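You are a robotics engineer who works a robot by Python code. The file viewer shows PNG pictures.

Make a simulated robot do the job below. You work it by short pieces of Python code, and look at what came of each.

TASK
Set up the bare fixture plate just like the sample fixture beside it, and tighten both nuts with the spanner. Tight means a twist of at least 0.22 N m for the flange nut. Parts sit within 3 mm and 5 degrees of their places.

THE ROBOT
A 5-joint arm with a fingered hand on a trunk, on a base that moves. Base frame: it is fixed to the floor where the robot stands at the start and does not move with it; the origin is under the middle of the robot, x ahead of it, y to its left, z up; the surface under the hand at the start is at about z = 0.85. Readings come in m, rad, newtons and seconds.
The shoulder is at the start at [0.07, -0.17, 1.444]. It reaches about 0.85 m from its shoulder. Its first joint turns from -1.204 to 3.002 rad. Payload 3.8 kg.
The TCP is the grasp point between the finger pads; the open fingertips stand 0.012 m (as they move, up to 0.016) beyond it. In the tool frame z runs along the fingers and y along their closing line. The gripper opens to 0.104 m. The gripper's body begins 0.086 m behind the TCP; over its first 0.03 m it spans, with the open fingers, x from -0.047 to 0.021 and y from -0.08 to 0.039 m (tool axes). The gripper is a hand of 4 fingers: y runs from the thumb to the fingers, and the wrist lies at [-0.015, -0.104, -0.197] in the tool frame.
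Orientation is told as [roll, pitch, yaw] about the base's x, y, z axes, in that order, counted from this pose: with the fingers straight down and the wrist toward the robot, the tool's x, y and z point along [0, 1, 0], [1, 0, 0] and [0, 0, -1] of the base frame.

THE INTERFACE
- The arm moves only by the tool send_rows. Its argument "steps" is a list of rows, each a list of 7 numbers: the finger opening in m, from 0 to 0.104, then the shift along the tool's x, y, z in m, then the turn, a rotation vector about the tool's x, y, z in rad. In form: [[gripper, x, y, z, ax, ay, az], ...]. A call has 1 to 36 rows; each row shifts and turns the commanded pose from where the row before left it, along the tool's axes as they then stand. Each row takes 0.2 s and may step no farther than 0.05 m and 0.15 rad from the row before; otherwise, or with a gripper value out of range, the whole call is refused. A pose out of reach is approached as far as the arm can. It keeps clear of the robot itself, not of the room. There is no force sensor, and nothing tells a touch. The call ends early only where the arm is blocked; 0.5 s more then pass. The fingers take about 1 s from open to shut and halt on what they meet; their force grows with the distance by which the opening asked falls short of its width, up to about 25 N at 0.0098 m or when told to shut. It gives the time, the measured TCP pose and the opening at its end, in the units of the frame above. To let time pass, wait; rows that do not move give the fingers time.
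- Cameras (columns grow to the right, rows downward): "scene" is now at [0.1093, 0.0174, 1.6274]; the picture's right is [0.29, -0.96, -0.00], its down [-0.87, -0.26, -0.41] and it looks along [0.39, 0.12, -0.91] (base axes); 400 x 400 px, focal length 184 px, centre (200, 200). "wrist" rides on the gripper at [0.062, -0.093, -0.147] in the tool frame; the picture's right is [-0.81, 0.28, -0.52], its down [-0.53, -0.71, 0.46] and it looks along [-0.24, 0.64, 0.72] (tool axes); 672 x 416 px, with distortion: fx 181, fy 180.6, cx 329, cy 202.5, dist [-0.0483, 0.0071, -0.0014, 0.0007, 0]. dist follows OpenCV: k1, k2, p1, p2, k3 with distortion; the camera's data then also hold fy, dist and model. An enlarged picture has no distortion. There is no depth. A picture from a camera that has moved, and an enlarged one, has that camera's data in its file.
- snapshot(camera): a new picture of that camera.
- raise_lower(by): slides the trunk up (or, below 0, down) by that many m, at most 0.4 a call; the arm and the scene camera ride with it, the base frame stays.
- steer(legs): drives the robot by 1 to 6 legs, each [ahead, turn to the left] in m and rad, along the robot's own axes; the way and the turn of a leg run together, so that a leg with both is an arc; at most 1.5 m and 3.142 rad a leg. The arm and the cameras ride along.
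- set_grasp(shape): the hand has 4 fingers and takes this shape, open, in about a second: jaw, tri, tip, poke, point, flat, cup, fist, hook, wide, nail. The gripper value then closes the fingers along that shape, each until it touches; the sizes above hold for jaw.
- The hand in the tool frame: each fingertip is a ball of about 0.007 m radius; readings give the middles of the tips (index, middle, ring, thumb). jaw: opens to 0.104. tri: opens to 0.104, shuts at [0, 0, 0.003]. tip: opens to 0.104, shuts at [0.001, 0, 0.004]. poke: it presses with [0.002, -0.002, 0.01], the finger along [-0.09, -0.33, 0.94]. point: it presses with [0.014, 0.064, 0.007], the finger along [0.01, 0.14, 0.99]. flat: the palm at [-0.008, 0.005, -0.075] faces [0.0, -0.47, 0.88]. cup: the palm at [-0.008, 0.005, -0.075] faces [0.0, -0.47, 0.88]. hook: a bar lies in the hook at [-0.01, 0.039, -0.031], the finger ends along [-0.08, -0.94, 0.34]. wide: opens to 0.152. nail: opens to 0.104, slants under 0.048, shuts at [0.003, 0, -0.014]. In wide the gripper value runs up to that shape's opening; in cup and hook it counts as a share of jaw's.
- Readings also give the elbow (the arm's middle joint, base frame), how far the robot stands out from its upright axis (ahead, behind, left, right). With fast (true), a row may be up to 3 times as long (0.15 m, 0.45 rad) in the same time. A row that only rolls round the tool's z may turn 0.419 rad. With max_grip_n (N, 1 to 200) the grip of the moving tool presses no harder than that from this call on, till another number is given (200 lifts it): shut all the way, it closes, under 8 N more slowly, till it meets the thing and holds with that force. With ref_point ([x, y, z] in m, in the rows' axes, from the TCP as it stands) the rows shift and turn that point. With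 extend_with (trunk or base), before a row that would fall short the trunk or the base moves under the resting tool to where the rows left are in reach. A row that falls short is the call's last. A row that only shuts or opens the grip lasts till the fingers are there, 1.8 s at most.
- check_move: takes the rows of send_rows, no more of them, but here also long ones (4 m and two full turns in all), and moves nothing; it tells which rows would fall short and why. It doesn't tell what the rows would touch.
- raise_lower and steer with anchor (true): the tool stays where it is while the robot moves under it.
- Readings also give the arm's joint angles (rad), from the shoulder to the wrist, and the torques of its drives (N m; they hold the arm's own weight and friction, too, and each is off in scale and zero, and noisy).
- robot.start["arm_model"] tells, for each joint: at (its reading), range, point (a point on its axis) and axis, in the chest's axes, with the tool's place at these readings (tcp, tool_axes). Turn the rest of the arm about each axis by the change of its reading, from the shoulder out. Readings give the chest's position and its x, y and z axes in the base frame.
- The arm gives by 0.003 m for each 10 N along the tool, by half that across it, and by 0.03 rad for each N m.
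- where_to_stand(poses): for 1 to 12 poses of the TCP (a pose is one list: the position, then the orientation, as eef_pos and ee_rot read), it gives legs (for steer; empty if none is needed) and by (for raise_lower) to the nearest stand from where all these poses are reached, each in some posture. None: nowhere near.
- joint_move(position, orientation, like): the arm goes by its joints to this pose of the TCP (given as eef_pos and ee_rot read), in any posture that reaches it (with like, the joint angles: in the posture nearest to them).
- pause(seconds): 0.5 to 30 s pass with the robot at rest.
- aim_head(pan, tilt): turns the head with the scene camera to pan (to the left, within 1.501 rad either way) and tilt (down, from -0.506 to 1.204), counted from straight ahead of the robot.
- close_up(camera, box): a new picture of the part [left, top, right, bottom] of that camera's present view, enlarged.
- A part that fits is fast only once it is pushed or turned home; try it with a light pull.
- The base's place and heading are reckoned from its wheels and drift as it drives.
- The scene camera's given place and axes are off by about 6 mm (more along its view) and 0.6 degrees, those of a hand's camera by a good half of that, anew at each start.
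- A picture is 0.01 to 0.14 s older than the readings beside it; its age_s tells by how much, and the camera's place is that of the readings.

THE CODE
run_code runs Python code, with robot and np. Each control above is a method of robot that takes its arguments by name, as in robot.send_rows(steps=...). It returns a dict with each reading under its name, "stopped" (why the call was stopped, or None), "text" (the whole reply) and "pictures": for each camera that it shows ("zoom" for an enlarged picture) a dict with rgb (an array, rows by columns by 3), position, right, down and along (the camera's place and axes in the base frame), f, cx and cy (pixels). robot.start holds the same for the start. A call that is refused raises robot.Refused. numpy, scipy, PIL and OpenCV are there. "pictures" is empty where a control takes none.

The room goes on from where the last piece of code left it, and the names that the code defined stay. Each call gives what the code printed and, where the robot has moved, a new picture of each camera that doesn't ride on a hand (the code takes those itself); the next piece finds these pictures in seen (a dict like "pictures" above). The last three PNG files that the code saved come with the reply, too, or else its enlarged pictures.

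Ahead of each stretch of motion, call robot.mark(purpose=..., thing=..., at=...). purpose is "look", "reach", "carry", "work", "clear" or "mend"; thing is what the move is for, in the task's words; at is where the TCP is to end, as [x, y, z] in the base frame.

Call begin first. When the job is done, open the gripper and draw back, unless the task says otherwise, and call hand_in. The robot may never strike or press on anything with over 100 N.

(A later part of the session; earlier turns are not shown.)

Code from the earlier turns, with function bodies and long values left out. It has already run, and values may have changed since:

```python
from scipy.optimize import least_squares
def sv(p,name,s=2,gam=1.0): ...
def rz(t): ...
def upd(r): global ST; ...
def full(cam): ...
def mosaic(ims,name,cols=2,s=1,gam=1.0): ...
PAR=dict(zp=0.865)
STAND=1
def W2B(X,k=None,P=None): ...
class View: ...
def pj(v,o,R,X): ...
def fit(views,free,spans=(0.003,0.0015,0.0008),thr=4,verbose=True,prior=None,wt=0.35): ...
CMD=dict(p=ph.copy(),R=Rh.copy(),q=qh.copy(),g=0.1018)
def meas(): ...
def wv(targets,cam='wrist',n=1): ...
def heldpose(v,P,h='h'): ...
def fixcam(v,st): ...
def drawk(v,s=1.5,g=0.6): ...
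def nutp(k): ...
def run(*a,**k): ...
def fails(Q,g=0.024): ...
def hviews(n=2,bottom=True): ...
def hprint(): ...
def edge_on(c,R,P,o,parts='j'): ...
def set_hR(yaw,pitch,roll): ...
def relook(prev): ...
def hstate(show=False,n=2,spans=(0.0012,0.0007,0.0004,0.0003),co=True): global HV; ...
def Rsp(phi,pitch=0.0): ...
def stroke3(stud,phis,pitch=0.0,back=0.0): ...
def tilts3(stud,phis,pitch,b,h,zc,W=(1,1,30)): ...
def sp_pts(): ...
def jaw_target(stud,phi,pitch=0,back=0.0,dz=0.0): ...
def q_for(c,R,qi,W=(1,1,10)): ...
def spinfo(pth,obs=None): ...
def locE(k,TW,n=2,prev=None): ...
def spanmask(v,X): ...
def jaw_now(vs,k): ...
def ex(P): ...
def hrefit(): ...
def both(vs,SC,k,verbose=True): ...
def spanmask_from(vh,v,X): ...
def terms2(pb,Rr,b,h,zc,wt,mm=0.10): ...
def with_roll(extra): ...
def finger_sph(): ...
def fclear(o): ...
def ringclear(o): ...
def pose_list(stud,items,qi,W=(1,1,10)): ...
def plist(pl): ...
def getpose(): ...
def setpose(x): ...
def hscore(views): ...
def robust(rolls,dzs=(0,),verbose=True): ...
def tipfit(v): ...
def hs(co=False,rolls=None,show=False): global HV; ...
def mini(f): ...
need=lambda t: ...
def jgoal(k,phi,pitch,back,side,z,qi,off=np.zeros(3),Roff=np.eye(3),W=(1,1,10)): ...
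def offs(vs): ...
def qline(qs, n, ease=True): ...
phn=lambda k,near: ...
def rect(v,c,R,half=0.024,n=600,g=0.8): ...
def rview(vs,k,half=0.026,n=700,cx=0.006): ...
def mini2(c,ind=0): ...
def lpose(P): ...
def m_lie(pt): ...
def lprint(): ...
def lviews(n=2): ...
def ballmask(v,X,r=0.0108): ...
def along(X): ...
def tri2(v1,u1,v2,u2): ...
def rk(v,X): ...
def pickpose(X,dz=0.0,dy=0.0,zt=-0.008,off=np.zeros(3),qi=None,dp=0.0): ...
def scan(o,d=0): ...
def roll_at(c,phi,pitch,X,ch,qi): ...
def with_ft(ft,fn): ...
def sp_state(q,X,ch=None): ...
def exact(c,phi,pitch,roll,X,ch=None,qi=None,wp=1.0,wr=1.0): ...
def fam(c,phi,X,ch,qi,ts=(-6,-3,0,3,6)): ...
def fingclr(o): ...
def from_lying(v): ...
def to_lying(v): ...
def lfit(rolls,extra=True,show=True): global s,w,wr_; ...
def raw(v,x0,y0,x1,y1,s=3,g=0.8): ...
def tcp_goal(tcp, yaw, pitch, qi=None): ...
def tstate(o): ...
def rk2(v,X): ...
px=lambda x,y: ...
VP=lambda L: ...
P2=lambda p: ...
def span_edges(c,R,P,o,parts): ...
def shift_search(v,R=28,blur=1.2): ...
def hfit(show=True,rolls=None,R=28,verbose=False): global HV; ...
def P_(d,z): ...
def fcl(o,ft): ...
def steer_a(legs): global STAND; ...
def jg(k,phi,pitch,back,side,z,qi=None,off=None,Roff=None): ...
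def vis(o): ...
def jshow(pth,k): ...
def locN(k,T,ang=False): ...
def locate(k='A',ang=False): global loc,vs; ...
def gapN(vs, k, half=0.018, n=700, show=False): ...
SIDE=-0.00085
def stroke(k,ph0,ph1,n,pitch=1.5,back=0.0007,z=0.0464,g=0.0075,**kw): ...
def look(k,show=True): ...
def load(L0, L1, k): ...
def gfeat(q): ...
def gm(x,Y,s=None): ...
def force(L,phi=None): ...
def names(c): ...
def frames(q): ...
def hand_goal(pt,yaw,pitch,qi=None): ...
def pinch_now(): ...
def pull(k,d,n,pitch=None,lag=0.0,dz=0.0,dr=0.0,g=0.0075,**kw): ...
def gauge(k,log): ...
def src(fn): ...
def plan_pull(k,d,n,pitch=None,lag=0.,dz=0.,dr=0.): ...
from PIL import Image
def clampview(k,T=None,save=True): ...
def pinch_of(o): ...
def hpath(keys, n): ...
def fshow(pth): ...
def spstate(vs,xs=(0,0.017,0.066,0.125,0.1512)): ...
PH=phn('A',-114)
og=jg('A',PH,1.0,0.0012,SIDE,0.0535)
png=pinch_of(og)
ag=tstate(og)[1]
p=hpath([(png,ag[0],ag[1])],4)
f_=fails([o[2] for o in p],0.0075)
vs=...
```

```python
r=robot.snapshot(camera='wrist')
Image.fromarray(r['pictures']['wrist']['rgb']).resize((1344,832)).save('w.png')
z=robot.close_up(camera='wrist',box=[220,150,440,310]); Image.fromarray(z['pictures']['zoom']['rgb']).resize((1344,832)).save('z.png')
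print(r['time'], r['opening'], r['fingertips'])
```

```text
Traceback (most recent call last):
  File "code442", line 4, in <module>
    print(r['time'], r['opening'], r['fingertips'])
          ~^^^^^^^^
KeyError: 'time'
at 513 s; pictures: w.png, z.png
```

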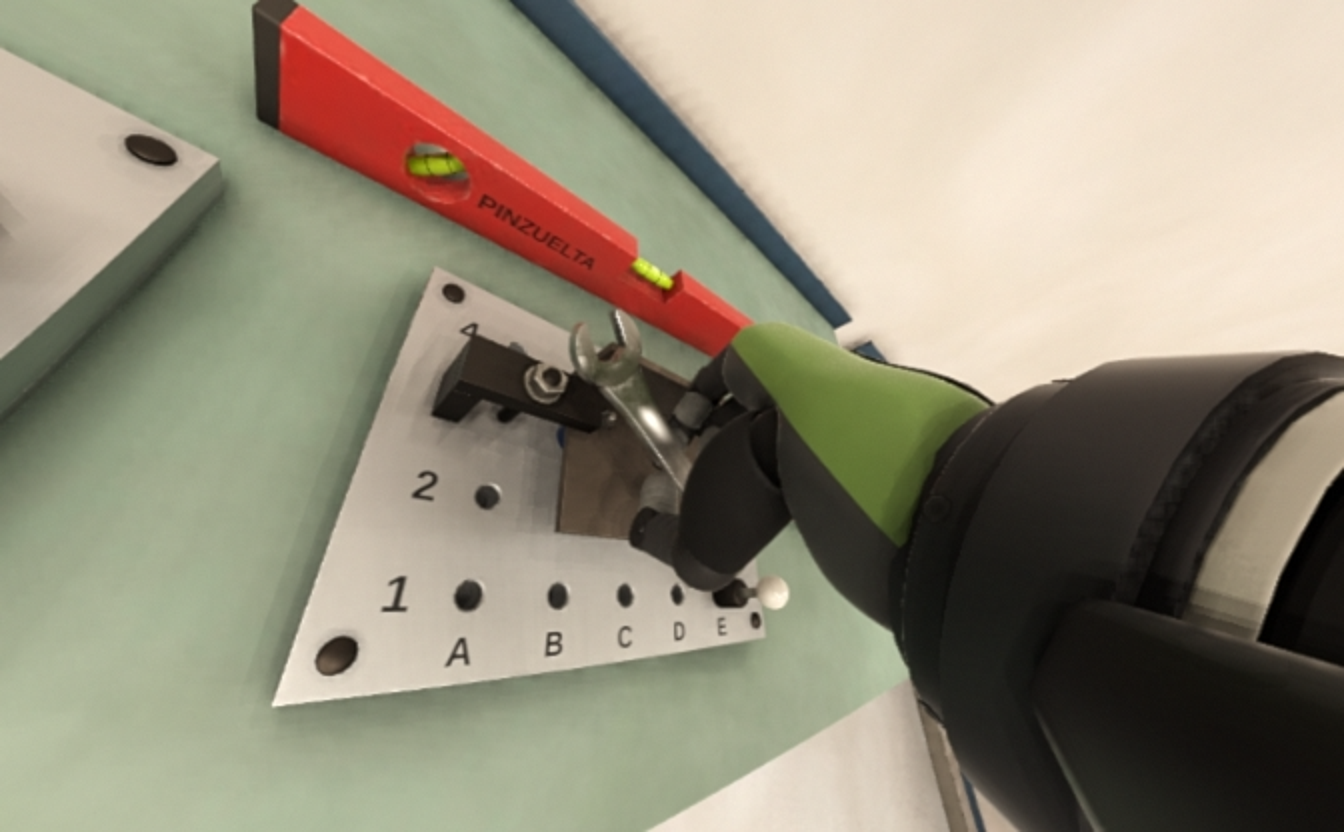

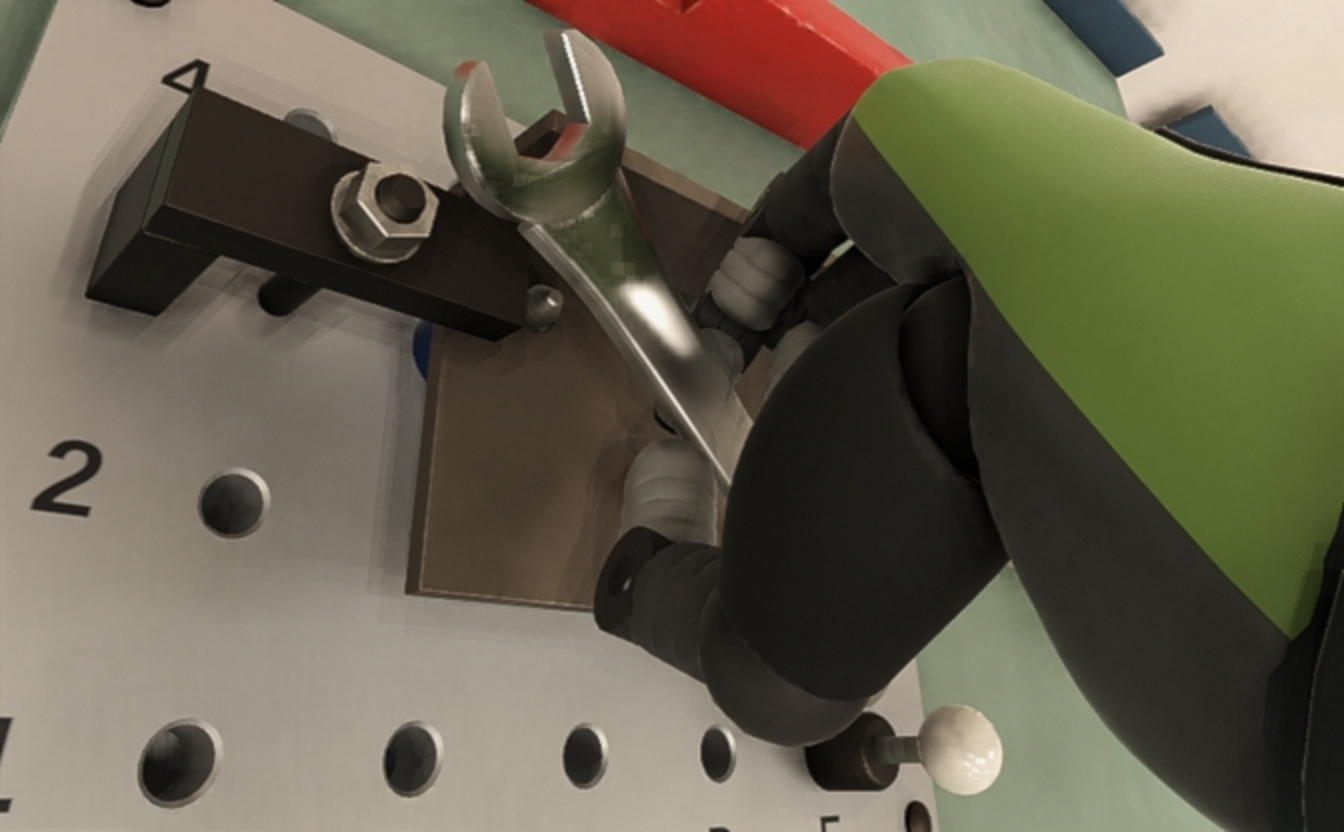

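```python
src(hviews); src(setpose); src(hscore)
p_=full('scene')
v_=wv([(np.array([-0.02,-0.02,0.03]),0.1,['plate'])],'scene')[0]
sv(v_.p,'s.png',2,0.7)
```

```text
hviews : W2B meas call0 0 binary_su call1 rz PAR 'sa' STAND format_si build_str binary_su unary_neg call1 meas call0 1 binary_su (@) =>Rt, tb; tb, Rt href call0 (@) (+) =>c, Rt; hR call0 (@) =>R; wv c, R build_lis (0.008, 0, 0) list_exte (@) (+) 0.018 build_lis build_tup c, R build_lis (0.045, 0, 0) list_exte (@) (+) 0.025 build_lis build_tup c, R build_lis (0.15, 0, 0) list_exte (@) (+) 0.015 build_lis build_tup build_lis n ('n',) call2 =>vs; zip vs 'jhr' call2 get_iter for_iter:to L2 unpack_se =>v, pt; m_held v <code object <lambda> at 0x7fa47cd157d0, file "code256", line 7> make_func pt call1 call2 build_lis v =>objs; handmask v =>keep; jump_back:to L1 end_for pop_top bottom to_bool pop_jump_:to L3 vs 0 binary_su objs append|self m_held vs 0 binary_su jaw_bottom call2 call1 pop_top None vs 2 binary_su =>keep; vs return_va
setpose : set_hR x 3 None binary_sl call0 pop_top np array|self x None 3 binary_sl call1 hR call0 build_lis (0.071, 0, 0) list_exte (@) (-) =>j; PAR update|self j 0 binary_su j 1 binary_su j 2 binary_su ('hx', 'hy', 'hz') call3 pop_top return_co:None
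hscore : 0 =>s; views get_iter for_iter:to L4 unpack_se =>v, w; measure v PAR 0.00035 2.0 call4 pop_top np abs|self vres v PAR call2 call1 =>r, v; camb|self PAR call1 unpack_se =>o, _; edges v PAR o call3 0 binary_su =>X; getattr v 'keep' None call3 to_bool pop_jump_:to L2 int v keep|self v, X call2 sum|self call0 call1 jump_forw:to L3 len X call1 =>n; s, w np minimum|self r 1.5 call2 sum|self call0 1.5 max 0 n len r call1 (-) call2 (*) (+) 4.5 (+) (*) n 3 (+) (/) (+=) =>s; jump_back:to L1 end_for pop_top s return_va
at 513 s; pictures: s.png
```

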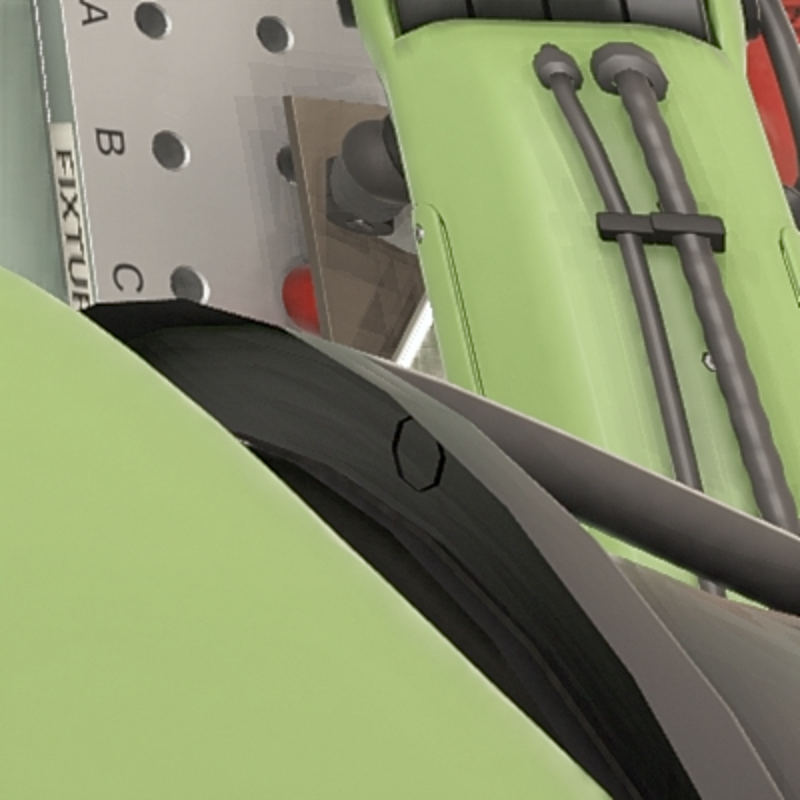

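```python
setpose(np.array([-0.002,0.0,-0.021,0.0,29,5.0]))
HV=hviews(2,False)
mosaic([drawk(HV[0],1.0,0.8),drawk(HV[1],1.0,0.8),drawk(HV[2],1.0,1.1)],'a.png',2)
src(shift_search)
```

```text
shift_search : v camb|self PAR call1 unpack_se =>o, Rc; edges v PAR o call3 unpack_se =>X, T; =>_; pj v, o Rc, X call4 =>u; pj v, o Rc, X T 0.0001 (*) (+) call4 u (-) =>t, t; np linalg norm|self t 1 ('axis',) call2 None None build_sli None build_tup binary_su (/=) =>t; np c_ t None None build_sli 1 build_tup binary_su unary_neg t None None build_sli 0 build_tup binary_su build_tup binary_su =>nn; np asarray|self v p 'rgb' binary_su np float32 call2 mean|self -1 call1 =>a; gaussian_filter a, blur call2 =>g; np gradient|self g call1 unpack_se =>gy, gx; getattr v 'isring' False call3 to_bool pop_jump_:to L1 cv2 dilate|self cv2 GaussianBlur|self a (0, 0) 2 call3 95 compare_o:< astype|self np uint8 call1 np ones|self (7, 7) np uint8 call2 call2 jump_forw:to L2 np zeros_like|self a call1 =>dark; gx 1 dark (-) (*) =>gx, gy; 1 dark (-) (*) =>gy; build_lis =>best; np arange|self R unary_neg R 1 (+) 1.0 call3 =>s; np meshgrid|self s s call2 unpack_se =>DX; =>DY; u None binary_su np c_ DX ravel|self call0 DY ravel|self call0 build_tup binary_su None None build_sli None build_tup binary_su (+) 0.5 (-) =>U; U (Ellipsis, 1) binary_su U (Ellipsis, 0) binary_su build_lis =>co; np sqrt|self np abs|self map_coordinates gx co 1 ('order',) call3 nn None None build_sli 0 build_tup binary_su (*) map_coordinates gy co 1 ('order',) call3 nn None None build_sli 1 build_tup binary_su (*) (+) call1 call1 sum|self 1 call1 =>sc; sc argmax|self call0 =>k; np array|self DX ravel|self call0 k binary_su DY ravel|self call0 k binary_su build_lis call1 return_va
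at 513 s; pictures: a.png
```

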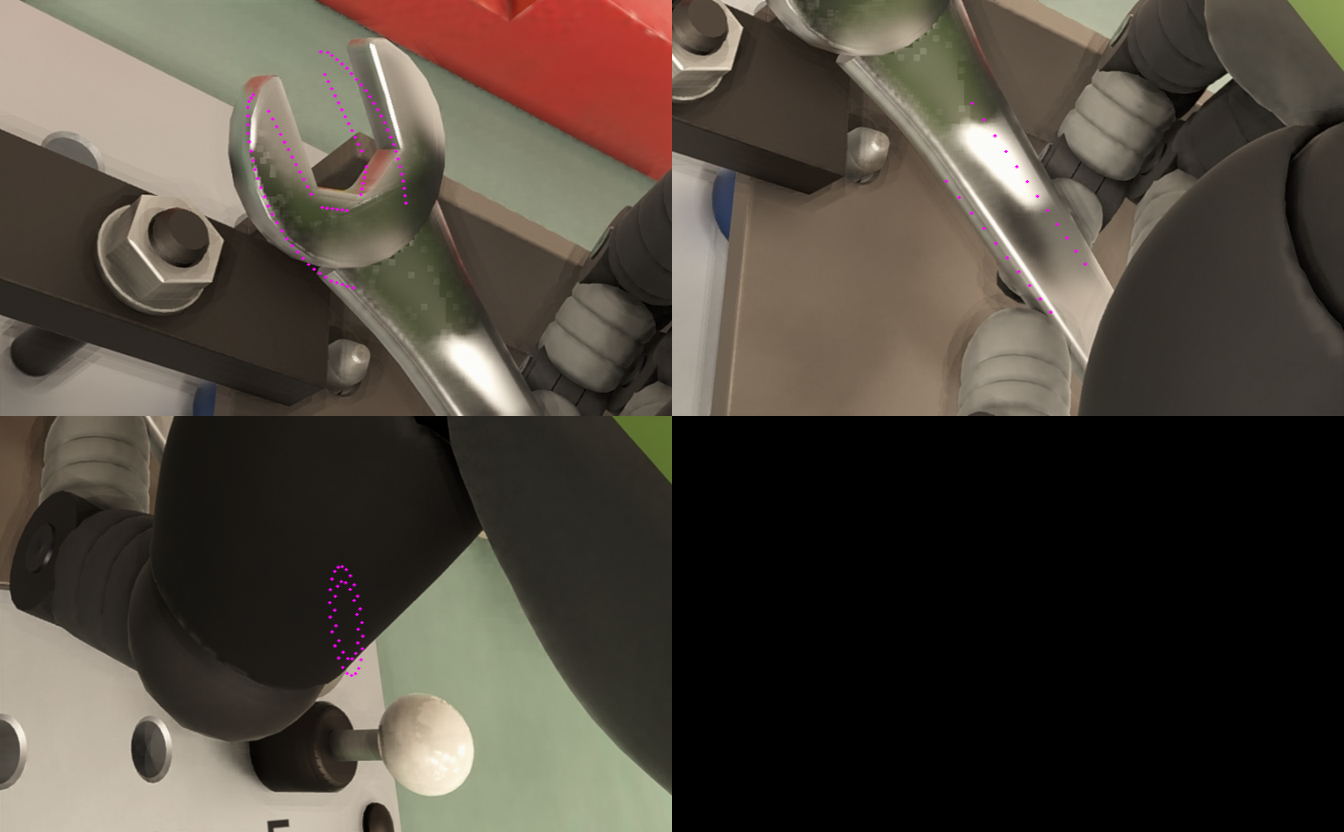

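```python
def jpt(x,y,z=None):
    z=PAR['jT'] if z is None else z
    return rz(PAR['jA'])@np.array([x,y,z])
def proj_local(v,L):
    c,R=heldpose(v,PAR); o,Rc=v.camb(PAR)
    return pj(v,o,Rc,c+np.array(L)@R.T)
W=PAR['jW']
L=[jpt(-0.0092,W),jpt(-0.0092,-W),jpt(0.0039,W),jpt(0.0039,-W),jpt(0.0076,0)]
print(proj_local(HV[0],L).round(0))
```

```text
[[318.  61.]
 [262.  98.]
 [367. 161.]
 [317. 206.]
 [357. 210.]]
at 513 s; pictures: none, as the robot has not moved
```

```python
U=np.array([[370,42],[275,79],[398,150],[317,192],[366,193]],float)
x0=getpose().copy()
def f_(z):
    setpose(np.r_[z[:3]*1e-3,z[3:]])
    return np.r_[(proj_local(HV[0],L)-U).ravel()/2,(z[0]+2)/3,(z[1]-0)/1.0,(z[2]+22)/2,z[5]/20]
s=least_squares(f_,np.r_[x0[:3]*1e3,x0[3:]]); print(s.x.round(1), s.fun.round(1)); f_(s.x)
HV=hviews(2,False); HV[0].keep=None
fit([HV[0],HV[1]],{'hx':0.005,'hy':0.005,'hz':0.003,'ha':0.1,'hb':0.1,'hc':0.1},(0.0006,0.0004,0.0003,0.0002),thr=2.0,verbose=False); hprint()
mosaic([drawk(HV[0],1.0,0.8),drawk(HV[1],1.0,0.8),drawk(HV[2],1.0,0.6)],'a.png',2)
vs=locate('A'); c,R=spstate(vs)
```

```text
[ -1.8  -0.1 -20.2   4.1  30.7 -18.7] [-1.1  0.   0.8  0.1  0.9 -1.2 -1.3 -1.   0.9  2.   0.1 -0.1  0.9 -0.9]
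   jaw [ 59.02   4.88 -56.23] pinch [ -2.27  -0.55 -20.79] yaw 5.07 pitch 28.60 roll -13.40
views [(111, 0.56), (11, 1.24), (16, 0.43), (70, 0.56)]

phi -116.1 pitch -17.5 roll 17.9 [[19.3, 77.5, 81.6], [12.2, 63.0, 76.5], [-8.4, 21.0, 61.7], [-33.1, -29.5, 43.9], [-44.1, -51.9, 36.1]]
at 513 s; pictures: a.png
```

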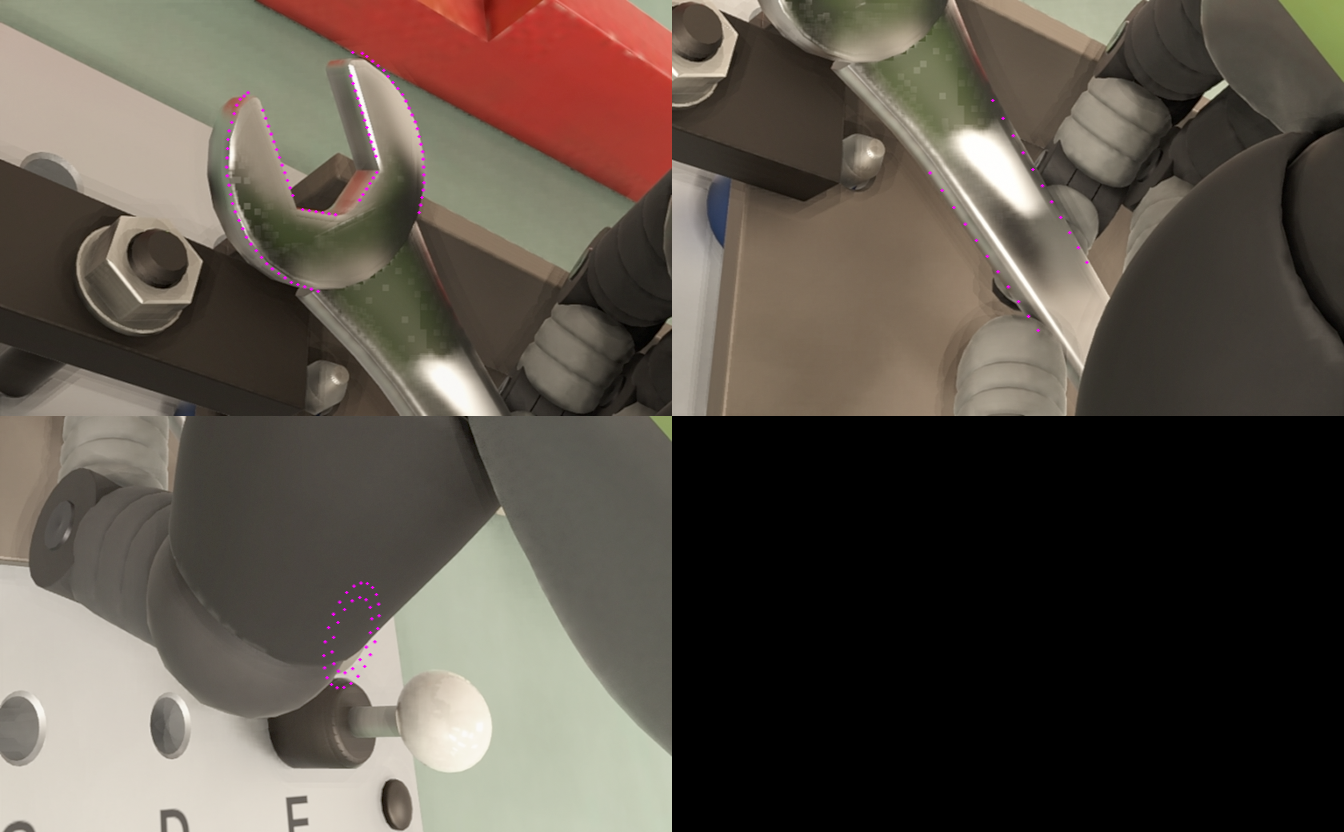

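```python
OFF=offs(vs); print(OFF[0]*1e3, nutp('A'), pinch_now(), tstate([CMD['p'],CMD['R']])[1])
p=hpath([(np.array([-0.0066,0.0180,0.0445]),-111.8,8.0)],4)
fshow(p)
o=hand_goal(np.array([-0.0066,0.0178,0.0403]),-112,6,p[-1][2]); fshow([o])
C_,r_=finger_sph(); print(np.c_[C_*1e3,r_*1e3].round(1))
```

```text
[-0.6456  0.8203 -0.5423] [0.0198 0.0799 0.0401] [-0.0076  0.0192  0.0533] [-112.5925   12.4174    1.9541]
[-7.4 19.  51.5] [-112.4   11.5    1.8] [-0.331  0.619  1.601 -1.622  1.812] [ 6.9855 10.3998 19.4032  3.5613]
[-7.1 18.6 48.9] [-112.2   10.2    1.6] [-0.344  0.621  1.604 -1.593  1.831] [ 5.5305  7.7691 18.2552  1.0917]
[-6.8 18.2 46.3] [-112.     8.9    1.3] [-0.358  0.623  1.606 -1.563  1.85 ] [ 4.0825  5.1405 17.3376 -1.2581]
[-6.6 18.  44.5] [-111.8    8.     1.1] [-0.367  0.624  1.607 -1.543  1.863] [ 2.9589  3.3431 16.8574 -2.7237]
[-6.6 17.8 40.3] [-112.     6.     0.7] [-0.383  0.625  1.605 -1.501  1.896] [ 1.1333 -0.8736 16.2164 -6.0832]
[[  4.7   8.7 -13.9   7.2]
 [  4.7  14.4 -15.2   7.5]
 [  4.7  20.  -16.6   7.9]
 [  4.7  25.7 -17.9   8.2]
 [  4.7  25.7 -17.9   9. ]
 [  4.7  28.1 -22.3   9. ]
 [  4.7  30.5 -26.7   9. ]
 [  4.7  32.9 -31.1   9. ]
 [  4.7  35.3 -35.5   9. ]
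 [  4.7  37.7 -39.9   9. ]
 [  2.4  -9.9 -15.6   8.5]
 [  2.4 -15.9 -17.6   9. ]
 [  2.4 -21.9 -19.6   9.5]
 [  2.4 -27.9 -21.6  10. ]
 [  2.4 -33.9 -23.6  10.5]
 [  2.4 -33.9 -23.6  12. ]
 [  2.4 -35.6 -33.6  12. ]
 [  2.4 -37.2 -43.6  12. ]
 [  2.4 -38.9 -53.6  12. ]
 [  4.7   4.7  -5.9   1.5]
 [  2.4  -4.9  -6.6   1.5]
 [ -9.   12.  -36.    9. ]
 [ -9.   34.  -36.    9. ]
 [-26.   12.  -36.    9. ]
 [-26.   34.  -36.    9. ]]
at 513 s; pictures: none, as the robot has not moved
```

```python
p=hpath([(np.array([-0.0081,0.0165,0.0455]),-112.3,6.5)],5)
fshow(p)
f_=fails([o[2] for o in p],0.0075); print(f_)
def jfit(show=True,prior=None):
    global HV
    HV=hviews(2,False); HV[0].keep=None
    x=getpose().copy()
    def uv(): return proj_local(HV[0],[[0,0,0.0027]])[0]
    a=uv()+shift_search(HV[0],60)
    def f(z):
        setpose(np.r_[x[:3],z,x[5]]); return uv()-a
    s=least_squares(f,x[3:5]); f(s.x)
    out=[]; x1=getpose().copy()
    for dr in (0,-5,5,10):
        x2=x1.copy(); x2[5]+=dr; setpose(x2)
        fit([HV[0],HV[1]],{'hx':0.002,'hy':0.002,'hz':0.002,'ha':0.1,'hb':0.1,'hc':0.1},(0.0008,0.0005,0.0003,0.0002),thr=2.0,verbose=False)
        out.append((hscore([(HV[0],2)]),getpose().copy()))
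    out.sort(key=lambda t:t[0])
    for sc,x_ in out: print('   %.2f'%sc,(x_*[1e3,1e3,1e3,1,1,1]).round(1))
    setpose(out[0][1]); hprint()
    if show: mosaic([drawk(HV[0],1.0,0.8),drawk(HV[1],1.0,0.8),drawk(HV[2],1.0,0.6)],'a.png',2)
if not f_[0]:
    robot.mark(purpose='mend',thing='spanner: rest its jaw on the first nut to pinch it anew',at=[float(x) for x in p[-1][0]])
    run(p,0.0075)
    x=getpose().copy(); x[4]-=11; x[3]-=2.5; x[2]-=0.001; setpose(x)
    jfit(); vs=locate('A'); spstate(vs); jaw_now(vs,'A')
```

```text
[-7.7 18.8 52.1] [-112.5   11.5    1.9] [-0.331  0.62   1.604 -1.625  1.814] [ 7.5904 11.0067 19.9835  4.0849]
[-7.8 18.2 50.4] [-112.5   10.2    1.7] [-0.346  0.622  1.61  -1.601  1.836] [ 6.8962  9.2484 19.6032  2.3238]
[-7.9 17.5 48.4] [-112.4    8.7    1.5] [-0.362  0.625  1.617 -1.574  1.861] [ 6.2968  7.3036 19.3209  0.3975]
[-8.  16.9 46.7] [-112.3    7.4    1.3] [-0.377  0.627  1.623 -1.548  1.883] [ 5.5865  5.5487 19.1964 -1.3098]
[-8.1 16.5 45.5] [-112.3    6.5    1.1] [-0.387  0.629  1.626 -1.531  1.898] [ 5.0614  4.3588 19.184  -2.4393]
([], '')
t 514.4 bench mm [-8.7 12.2 31.5] err mm [0.9 0.1 0. ] rot err [-2. -1.  1.] yaw -22.2 tilt 6.7 open 0.0085 chest z 1.4778 tq [-0.01, 9.39, 3.18, -0.26, 0.11]
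   2.34 [ -1.1   4.  -17.5  -3.4  30.8  -7. ]
   2.45 [ -2.5  -1.3 -23.4  -1.3  27.8  -7.2]
   2.52 [ -3.3  -2.3 -23.7  -0.2  27.4 -11.8]
   2.56 [ -3.3   1.2 -19.   -0.1  28.1  -3.7]
   jaw [ 59.8    0.33 -53.85] pinch [ -1.09   3.99 -17.52] yaw -3.44 pitch 29.31 roll -6.00
views [(111, 0.42), (10, 1.58), (20, 0.55), (70, 0.42)]

phi -108.4 pitch -24.1 roll 7.3 [[13.6, 73.4, 78.6], [8.7, 58.7, 71.7], [-5.4, 16.2, 51.7], [-22.4, -34.9, 27.6], [-29.9, -57.6, 17.0]]
jaw from nut: back 8.76 side -1.59 z 78.59 | phi -108.40 nut -38.30 nut-jaw -5.06 pitch -23.4 roll 7.3 | vision-reading [-1.8  0.2  0.6]
at 514 s; pictures: scene, a.png
```

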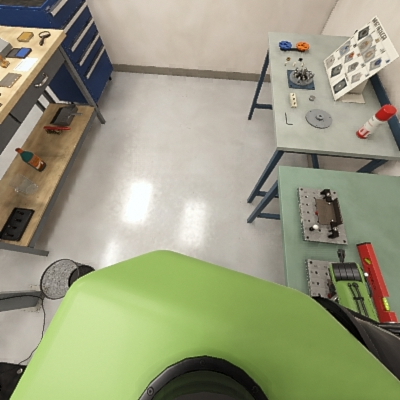

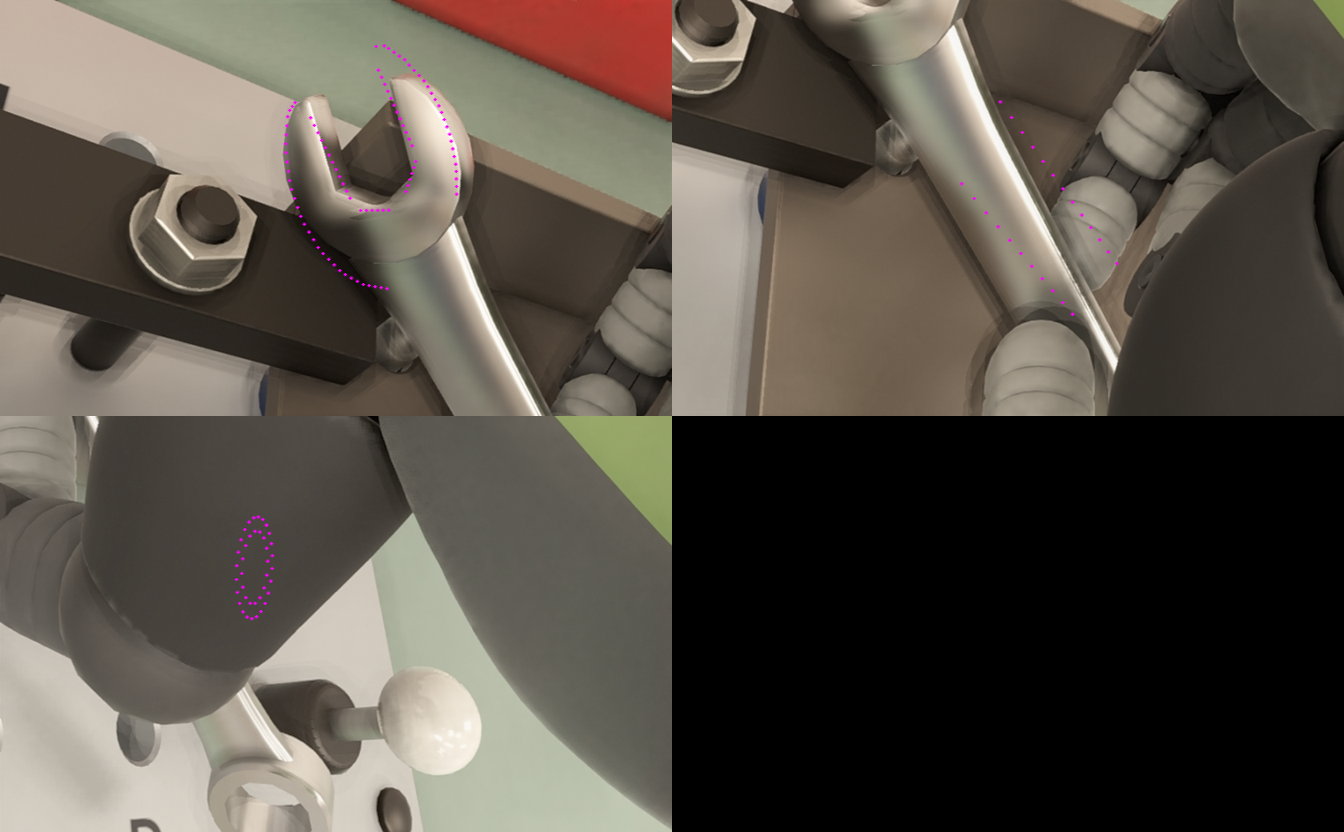

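```python
r=robot.snapshot(camera='wrist')
Image.fromarray(r['pictures']['wrist']['rgb']).resize((1344,832)).save('w.png')
z=robot.close_up(camera='wrist',box=[240,150,460,340]); sv(z['pictures']['zoom'],'z.png',2,0.7)
v_=wv([(np.array([-0.03,-0.01,0.03]),0.07,['plate'])],'scene')[0]
sv(v_.p,'s.png',2,0.7)
```

```text
at 514 s; pictures: w.png, z.png, s.png
```

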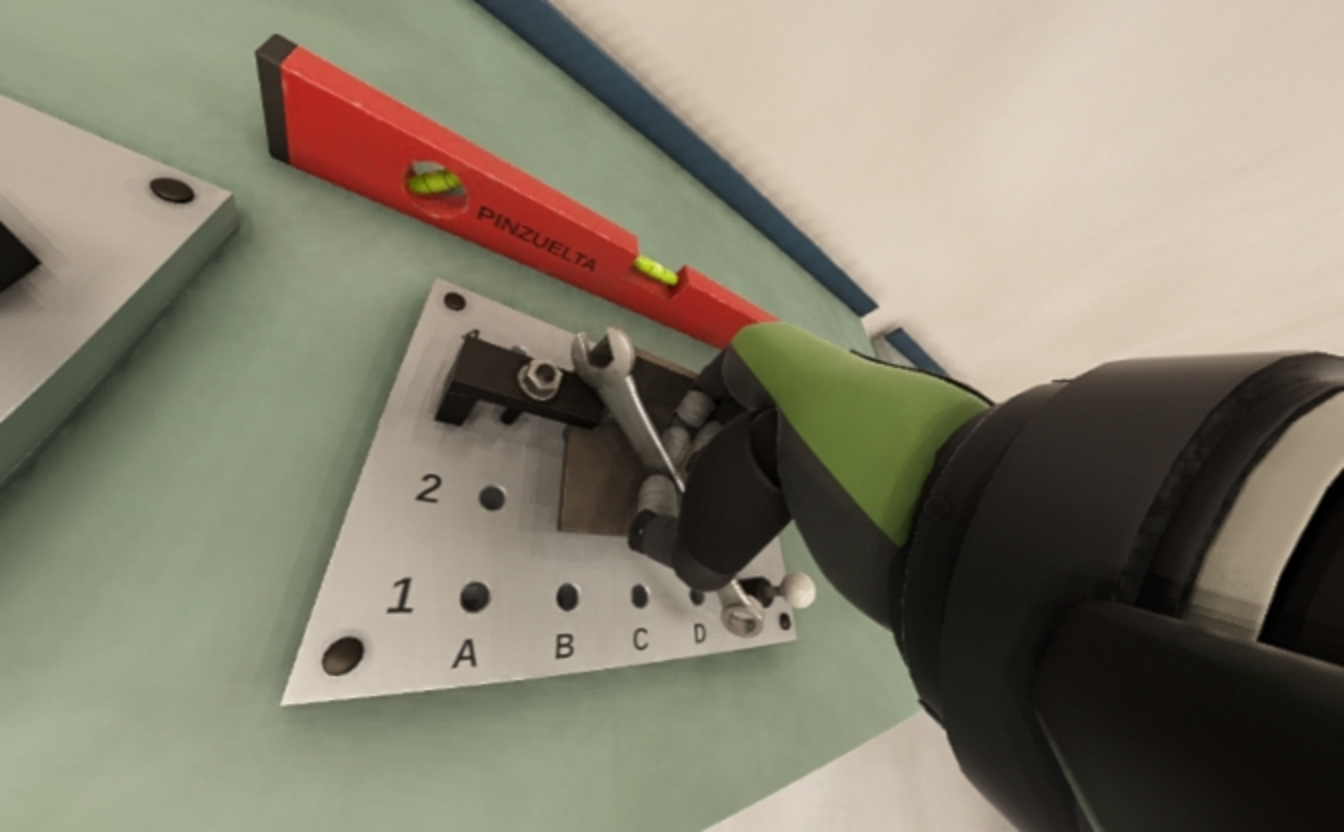

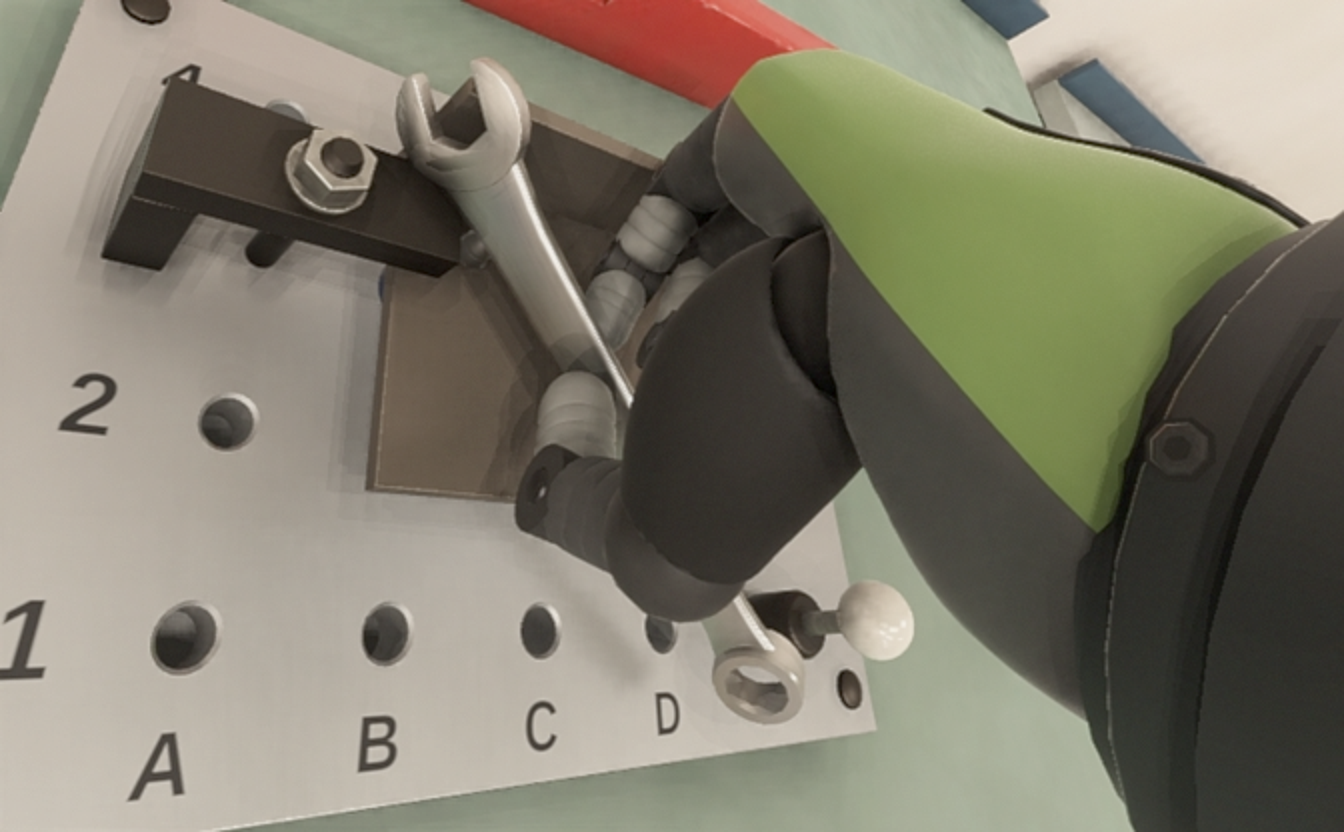

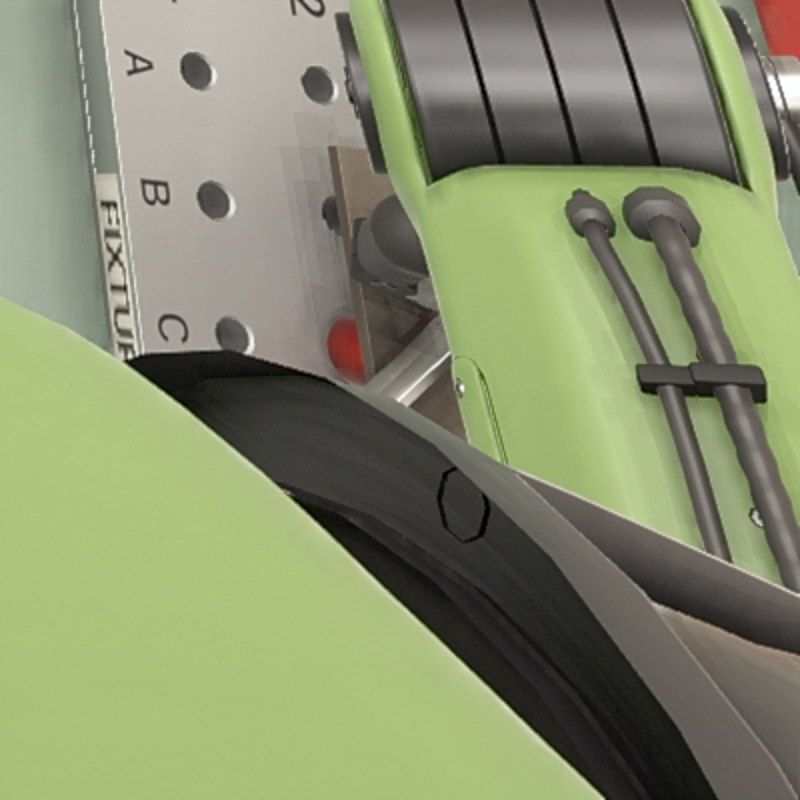

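```python
zv=fixcam(View(z['pictures']['zoom'],'wrist',STAND,'wzz',[]),ST)
for j in range(6): PAR['nwzz_%d'%j]=0.
L=[jpt(-0.0092,W),jpt(-0.0092,-W),jpt(0.0039,W),jpt(0.0039,-W),jpt(0.0076,0),np.array([PAR['jL'],0,0.0])]
U=np.array([[476,64],[416,76],[486,128],[430,142],[460,152],[760,685]],float)/2
def f_(zz):
    setpose(np.r_[zz[:3]*1e-3,zz[3:]])
    return np.r_[(proj_local(zv,L)-U).ravel()/1.5,(zz[0]+2)/5,(zz[1]-0)/2.0,(zz[2]+15)/4]
for r0 in (-50,-20,40):
    s=least_squares(f_,[-2,0,-15,15,20,r0]); print(s.x.round(1), round(s.cost,1), s.fun.round(1))
s=least_squares(f_,[-2,0,-15,15,20,-50]); f_(s.x)
HV=hviews(2,False)
mosaic([drawk(HV[0],1.0,0.8),drawk(HV[1],1.0,0.8),drawk(HV[2],1.0,0.9)],'a.png',2)
```

```text
[ -4.3  -3.1  -9.6  26.4  14.3 -57.2] 4.9 [-0.9  0.4 -0.5  1.2  0.8 -0.5 -0.1 -0.8  1.  -0.7 -0.1 -0.1 -0.5 -1.5  1.4]
[ -4.3  -3.1  -9.6  26.4  14.3 -57.2] 4.9 [-0.9  0.4 -0.5  1.2  0.8 -0.5 -0.1 -0.8  1.  -0.7 -0.1 -0.1 -0.5 -1.5  1.4]
[ -4.3  -3.1  -9.6  26.4  14.3 -57.2] 4.9 [-0.9  0.4 -0.5  1.2  0.8 -0.5 -0.1 -0.8  1.  -0.7 -0.1 -0.1 -0.5 -1.5  1.4]
at 514 s; pictures: a.png
```

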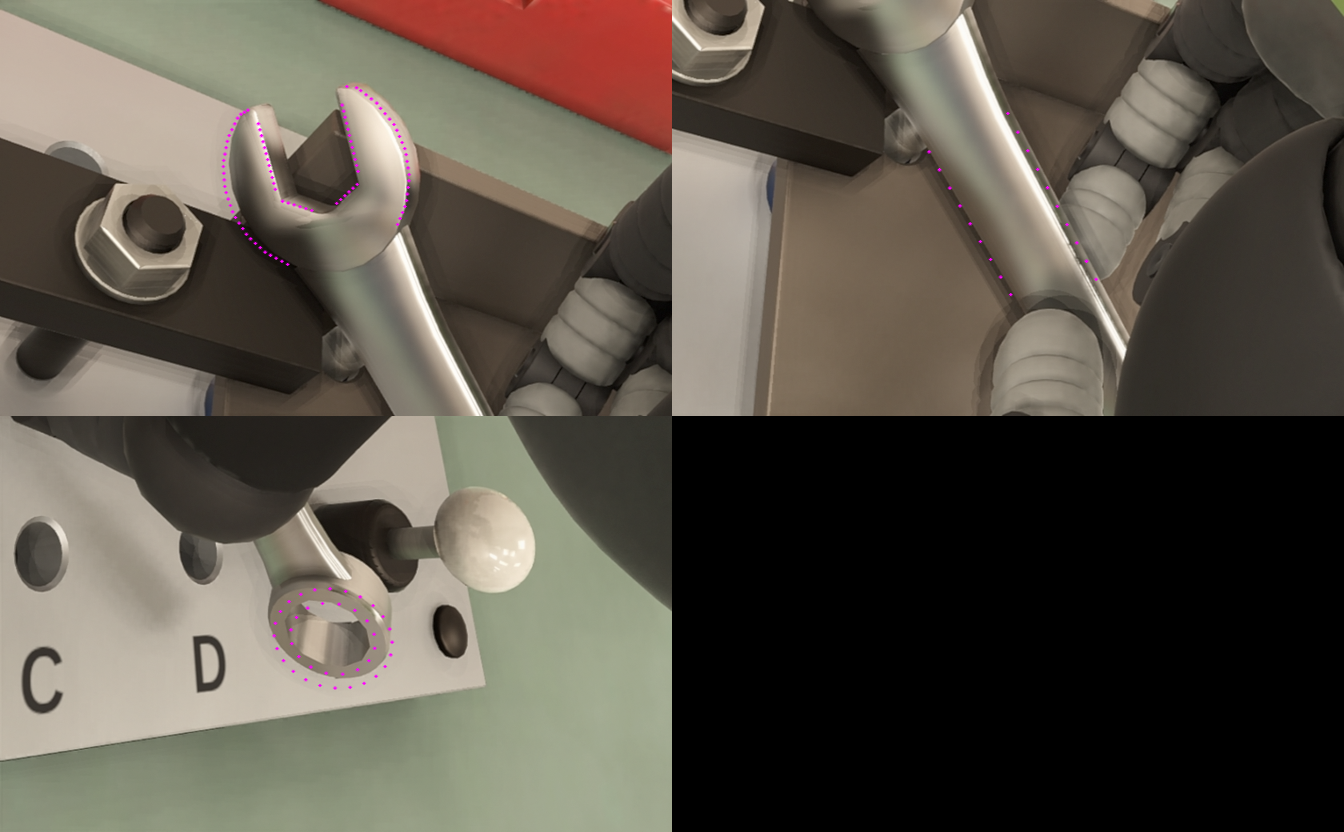

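```python
hfit(show=True,verbose=True,rolls=[0,-8,-16,8])
vs=locate('A'); c,R=spstate(vs,(0,0.017,0.04,0.066,0.09,0.11,0.125,0.1512)); OFF=offs(vs)
print(R.round(2))
C_,r_=finger_sph(); p_,R_=meas()
Pf=W2B(p_+C_@R_.T); print((Pf[[0,3,10,14]]*1e3).round(1)); print((((Pf-c)@R)[[0,1,10,11,19,20]]*1e3).round(1))
```

```text
1.65 [ -4.7  -3.8 -10.4  25.   16.2 -63.9]
   2.79 [ -4.9  -2.5  -9.3  25.9  15.4 -64.7]
   3.59 [ -4.5  -1.8  -7.5  25.9  13.8 -43.4]
   3.67 [ -4.8  -3.   -9.4  25.   14.7 -52.9]
   jaw [ 57.09  24.99 -30.23] pinch [ -4.71  -3.81 -10.43] yaw 24.99 pitch 15.98 roll -59.62
   score 1.65 opening 0.0085 [[3.0, 11.7, -13.4], [3.6, -11.1, -15.2]]
views [(111, 0.43), (10, 1.55), (20, 0.56), (70, 0.42)]

phi -136.3 pitch -10.7 roll 65.7 [[34.9, 58.9, 56.0], [22.8, 47.3, 52.9], [6.5, 31.7, 48.6], [-12.0, 14.1, 43.8], [-29.1, -2.2, 39.3], [-43.3, -15.7, 35.6], [-54.0, -25.9, 32.8], [-72.6, -43.7, 28.0]]
[[-0.71  0.13 -0.69]
 [-0.68 -0.39  0.62]
 [-0.19  0.91  0.37]]
[[  3.6  12.1  44.7]
 [ 19.4   6.2  49. ]
 [-17.3  21.4  45.9]
 [-39.3  31.4  53.4]]
[[ 56.1   3.7 -11.7]
 [ 53.4   6.5 -16. ]
 [ 64.4  -1.6   9. ]
 [ 66.2  -1.6  15. ]
 [ 60.   -4.4 -11.6]
 [ 64.8  -7.9   0.9]]
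at 514 s; pictures: a.png
```

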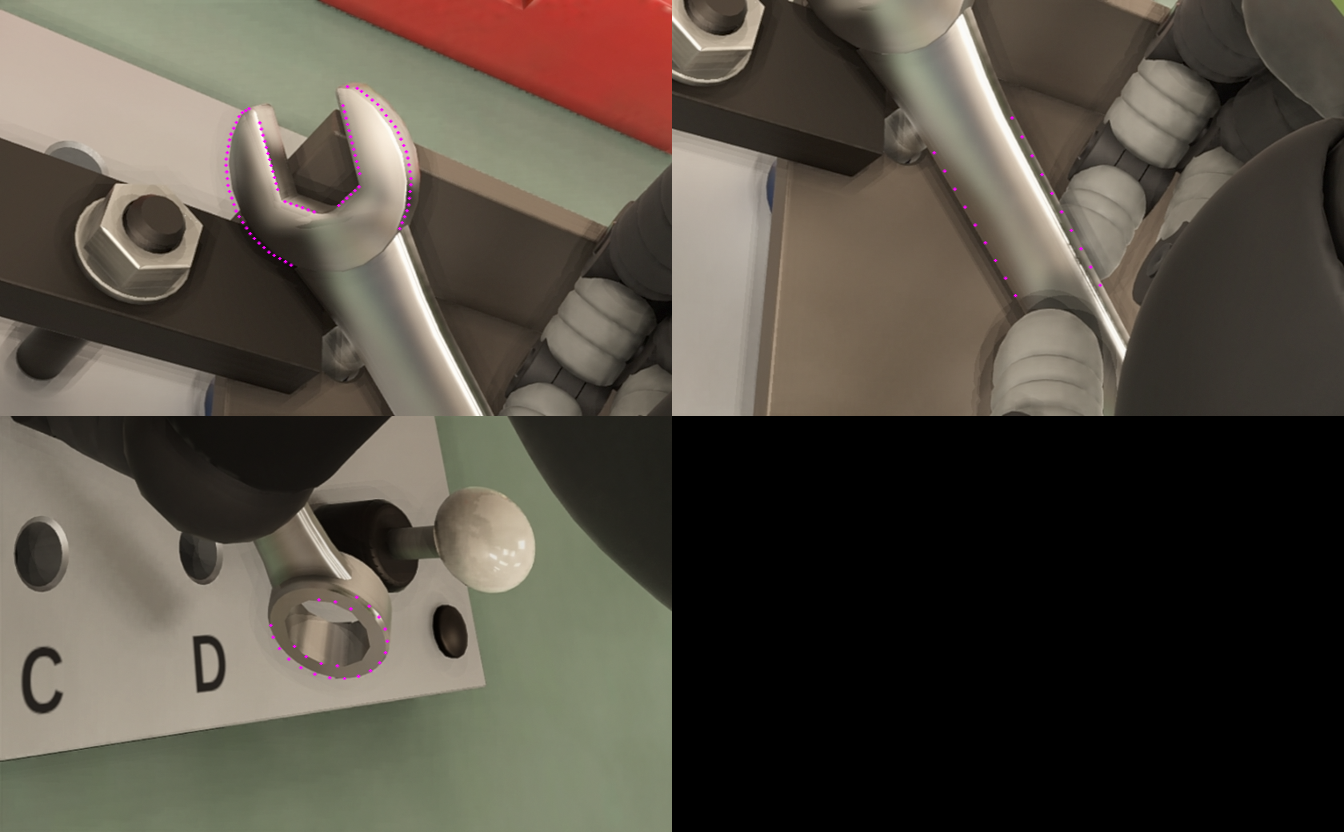

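```python
def rigid(jaw_new,dphi,c):
    pn=pinch_now(); a0=tstate([CMD['p'],CMD['R']])[1]
    r=pn+OFF[0]-c
    pt=np.array([jaw_new[0],jaw_new[1],c[2]])+rz(np.radians(dphi))@r-OFF[0]
    return (pt,a0[0]+dphi,a0[1])
k1=rigid((0.0255,0.0535),2,c); k2=rigid((0.0135,0.0565),16,c)
p=hpath([k1,k2],7); fshow(p); spinfo(p)
f_=fails([o[2] for o in p],0.0075); print(f_)
```

```text
[-10.5  15.   45.5] [-112.2    6.5    1. ] [-0.394  0.628  1.634 -1.531  1.9  ] [ 5.1169  4.0878 22.9145 -3.4072]
[-13.7  12.8  45.5] [-111.7    6.5    0.8] [-0.407  0.628  1.647 -1.528  1.901] [ 7.7424  4.058  25.9334 -3.6485]
[-15.8  10.4  45.5] [-110.6    6.5    0.6] [-0.424  0.631  1.661 -1.517  1.897] [ 9.3624  4.027  28.2653 -3.9231]
[-16.    8.2  45.5] [-108.6    6.5    0.3] [-0.444  0.639  1.672 -1.491  1.882] [ 9.0337  3.9913 29.4258 -4.2001]
[-16.1   6.2  45.5] [-104.5    6.5   -0.2] [-0.477  0.654  1.69  -1.441  1.848] [ 8.1692  3.9156 29.3075 -4.4285]
[-16.2   4.8  45.5] [-99.9   6.5  -0.9] [-0.511  0.671  1.706 -1.384  1.809] [ 7.3555  3.8346 28.4586 -4.6028]
[-16.2   3.8  45.5] [-96.3   6.5  -1.3] [-0.536  0.685  1.716 -1.339  1.778] [ 6.8667  3.7758 27.5616 -4.7164]
tcp [-12.  11.  31.] jaw [33.3 57.2 55.4] phi -136.3 pitch -10.7 roll 52.1 clr 4 4 [-0.39  0.63  1.63 -1.53  1.9 ]
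tcp [-15.   8.  31.] jaw [29.9 55.3 55.4] phi -135.8 pitch -10.6 roll 52.0 clr 5 4 [-0.41  0.63  1.65 -1.53  1.9 ]
tcp [-17.   6.  31.] jaw [27.  53.6 55.3] phi -134.8 pitch -10.5 roll 52.0 clr 3 4 [-0.42  0.63  1.66 -1.52  1.9 ]
tcp [-17.   4.  31.] jaw [25.2 52.9 55.1] phi -132.8 pitch -10.4 roll 51.9 clr 4 4 [-0.44  0.64  1.67 -1.49  1.88]
tcp [-17.   2.  31.] jaw [22.  53.7 54.9] phi -128.9 pitch -10.1 roll 51.7 clr 2 4 [-0.48  0.65  1.69 -1.44  1.85]
tcp [-17.   0.  31.] jaw [18.2 55.1 54.6] phi -124.5 pitch -9.9 roll 51.5 clr -3 4 [-0.51  0.67  1.71 -1.38  1.81]
tcp [-17.  -1.  31.] jaw [15.1 56.2 54.4] phi -121.0 pitch -9.7 roll 51.4 clr -7 4 [-0.54  0.68  1.72 -1.34  1.78]
([], '')
at 514 s; pictures: scene
```

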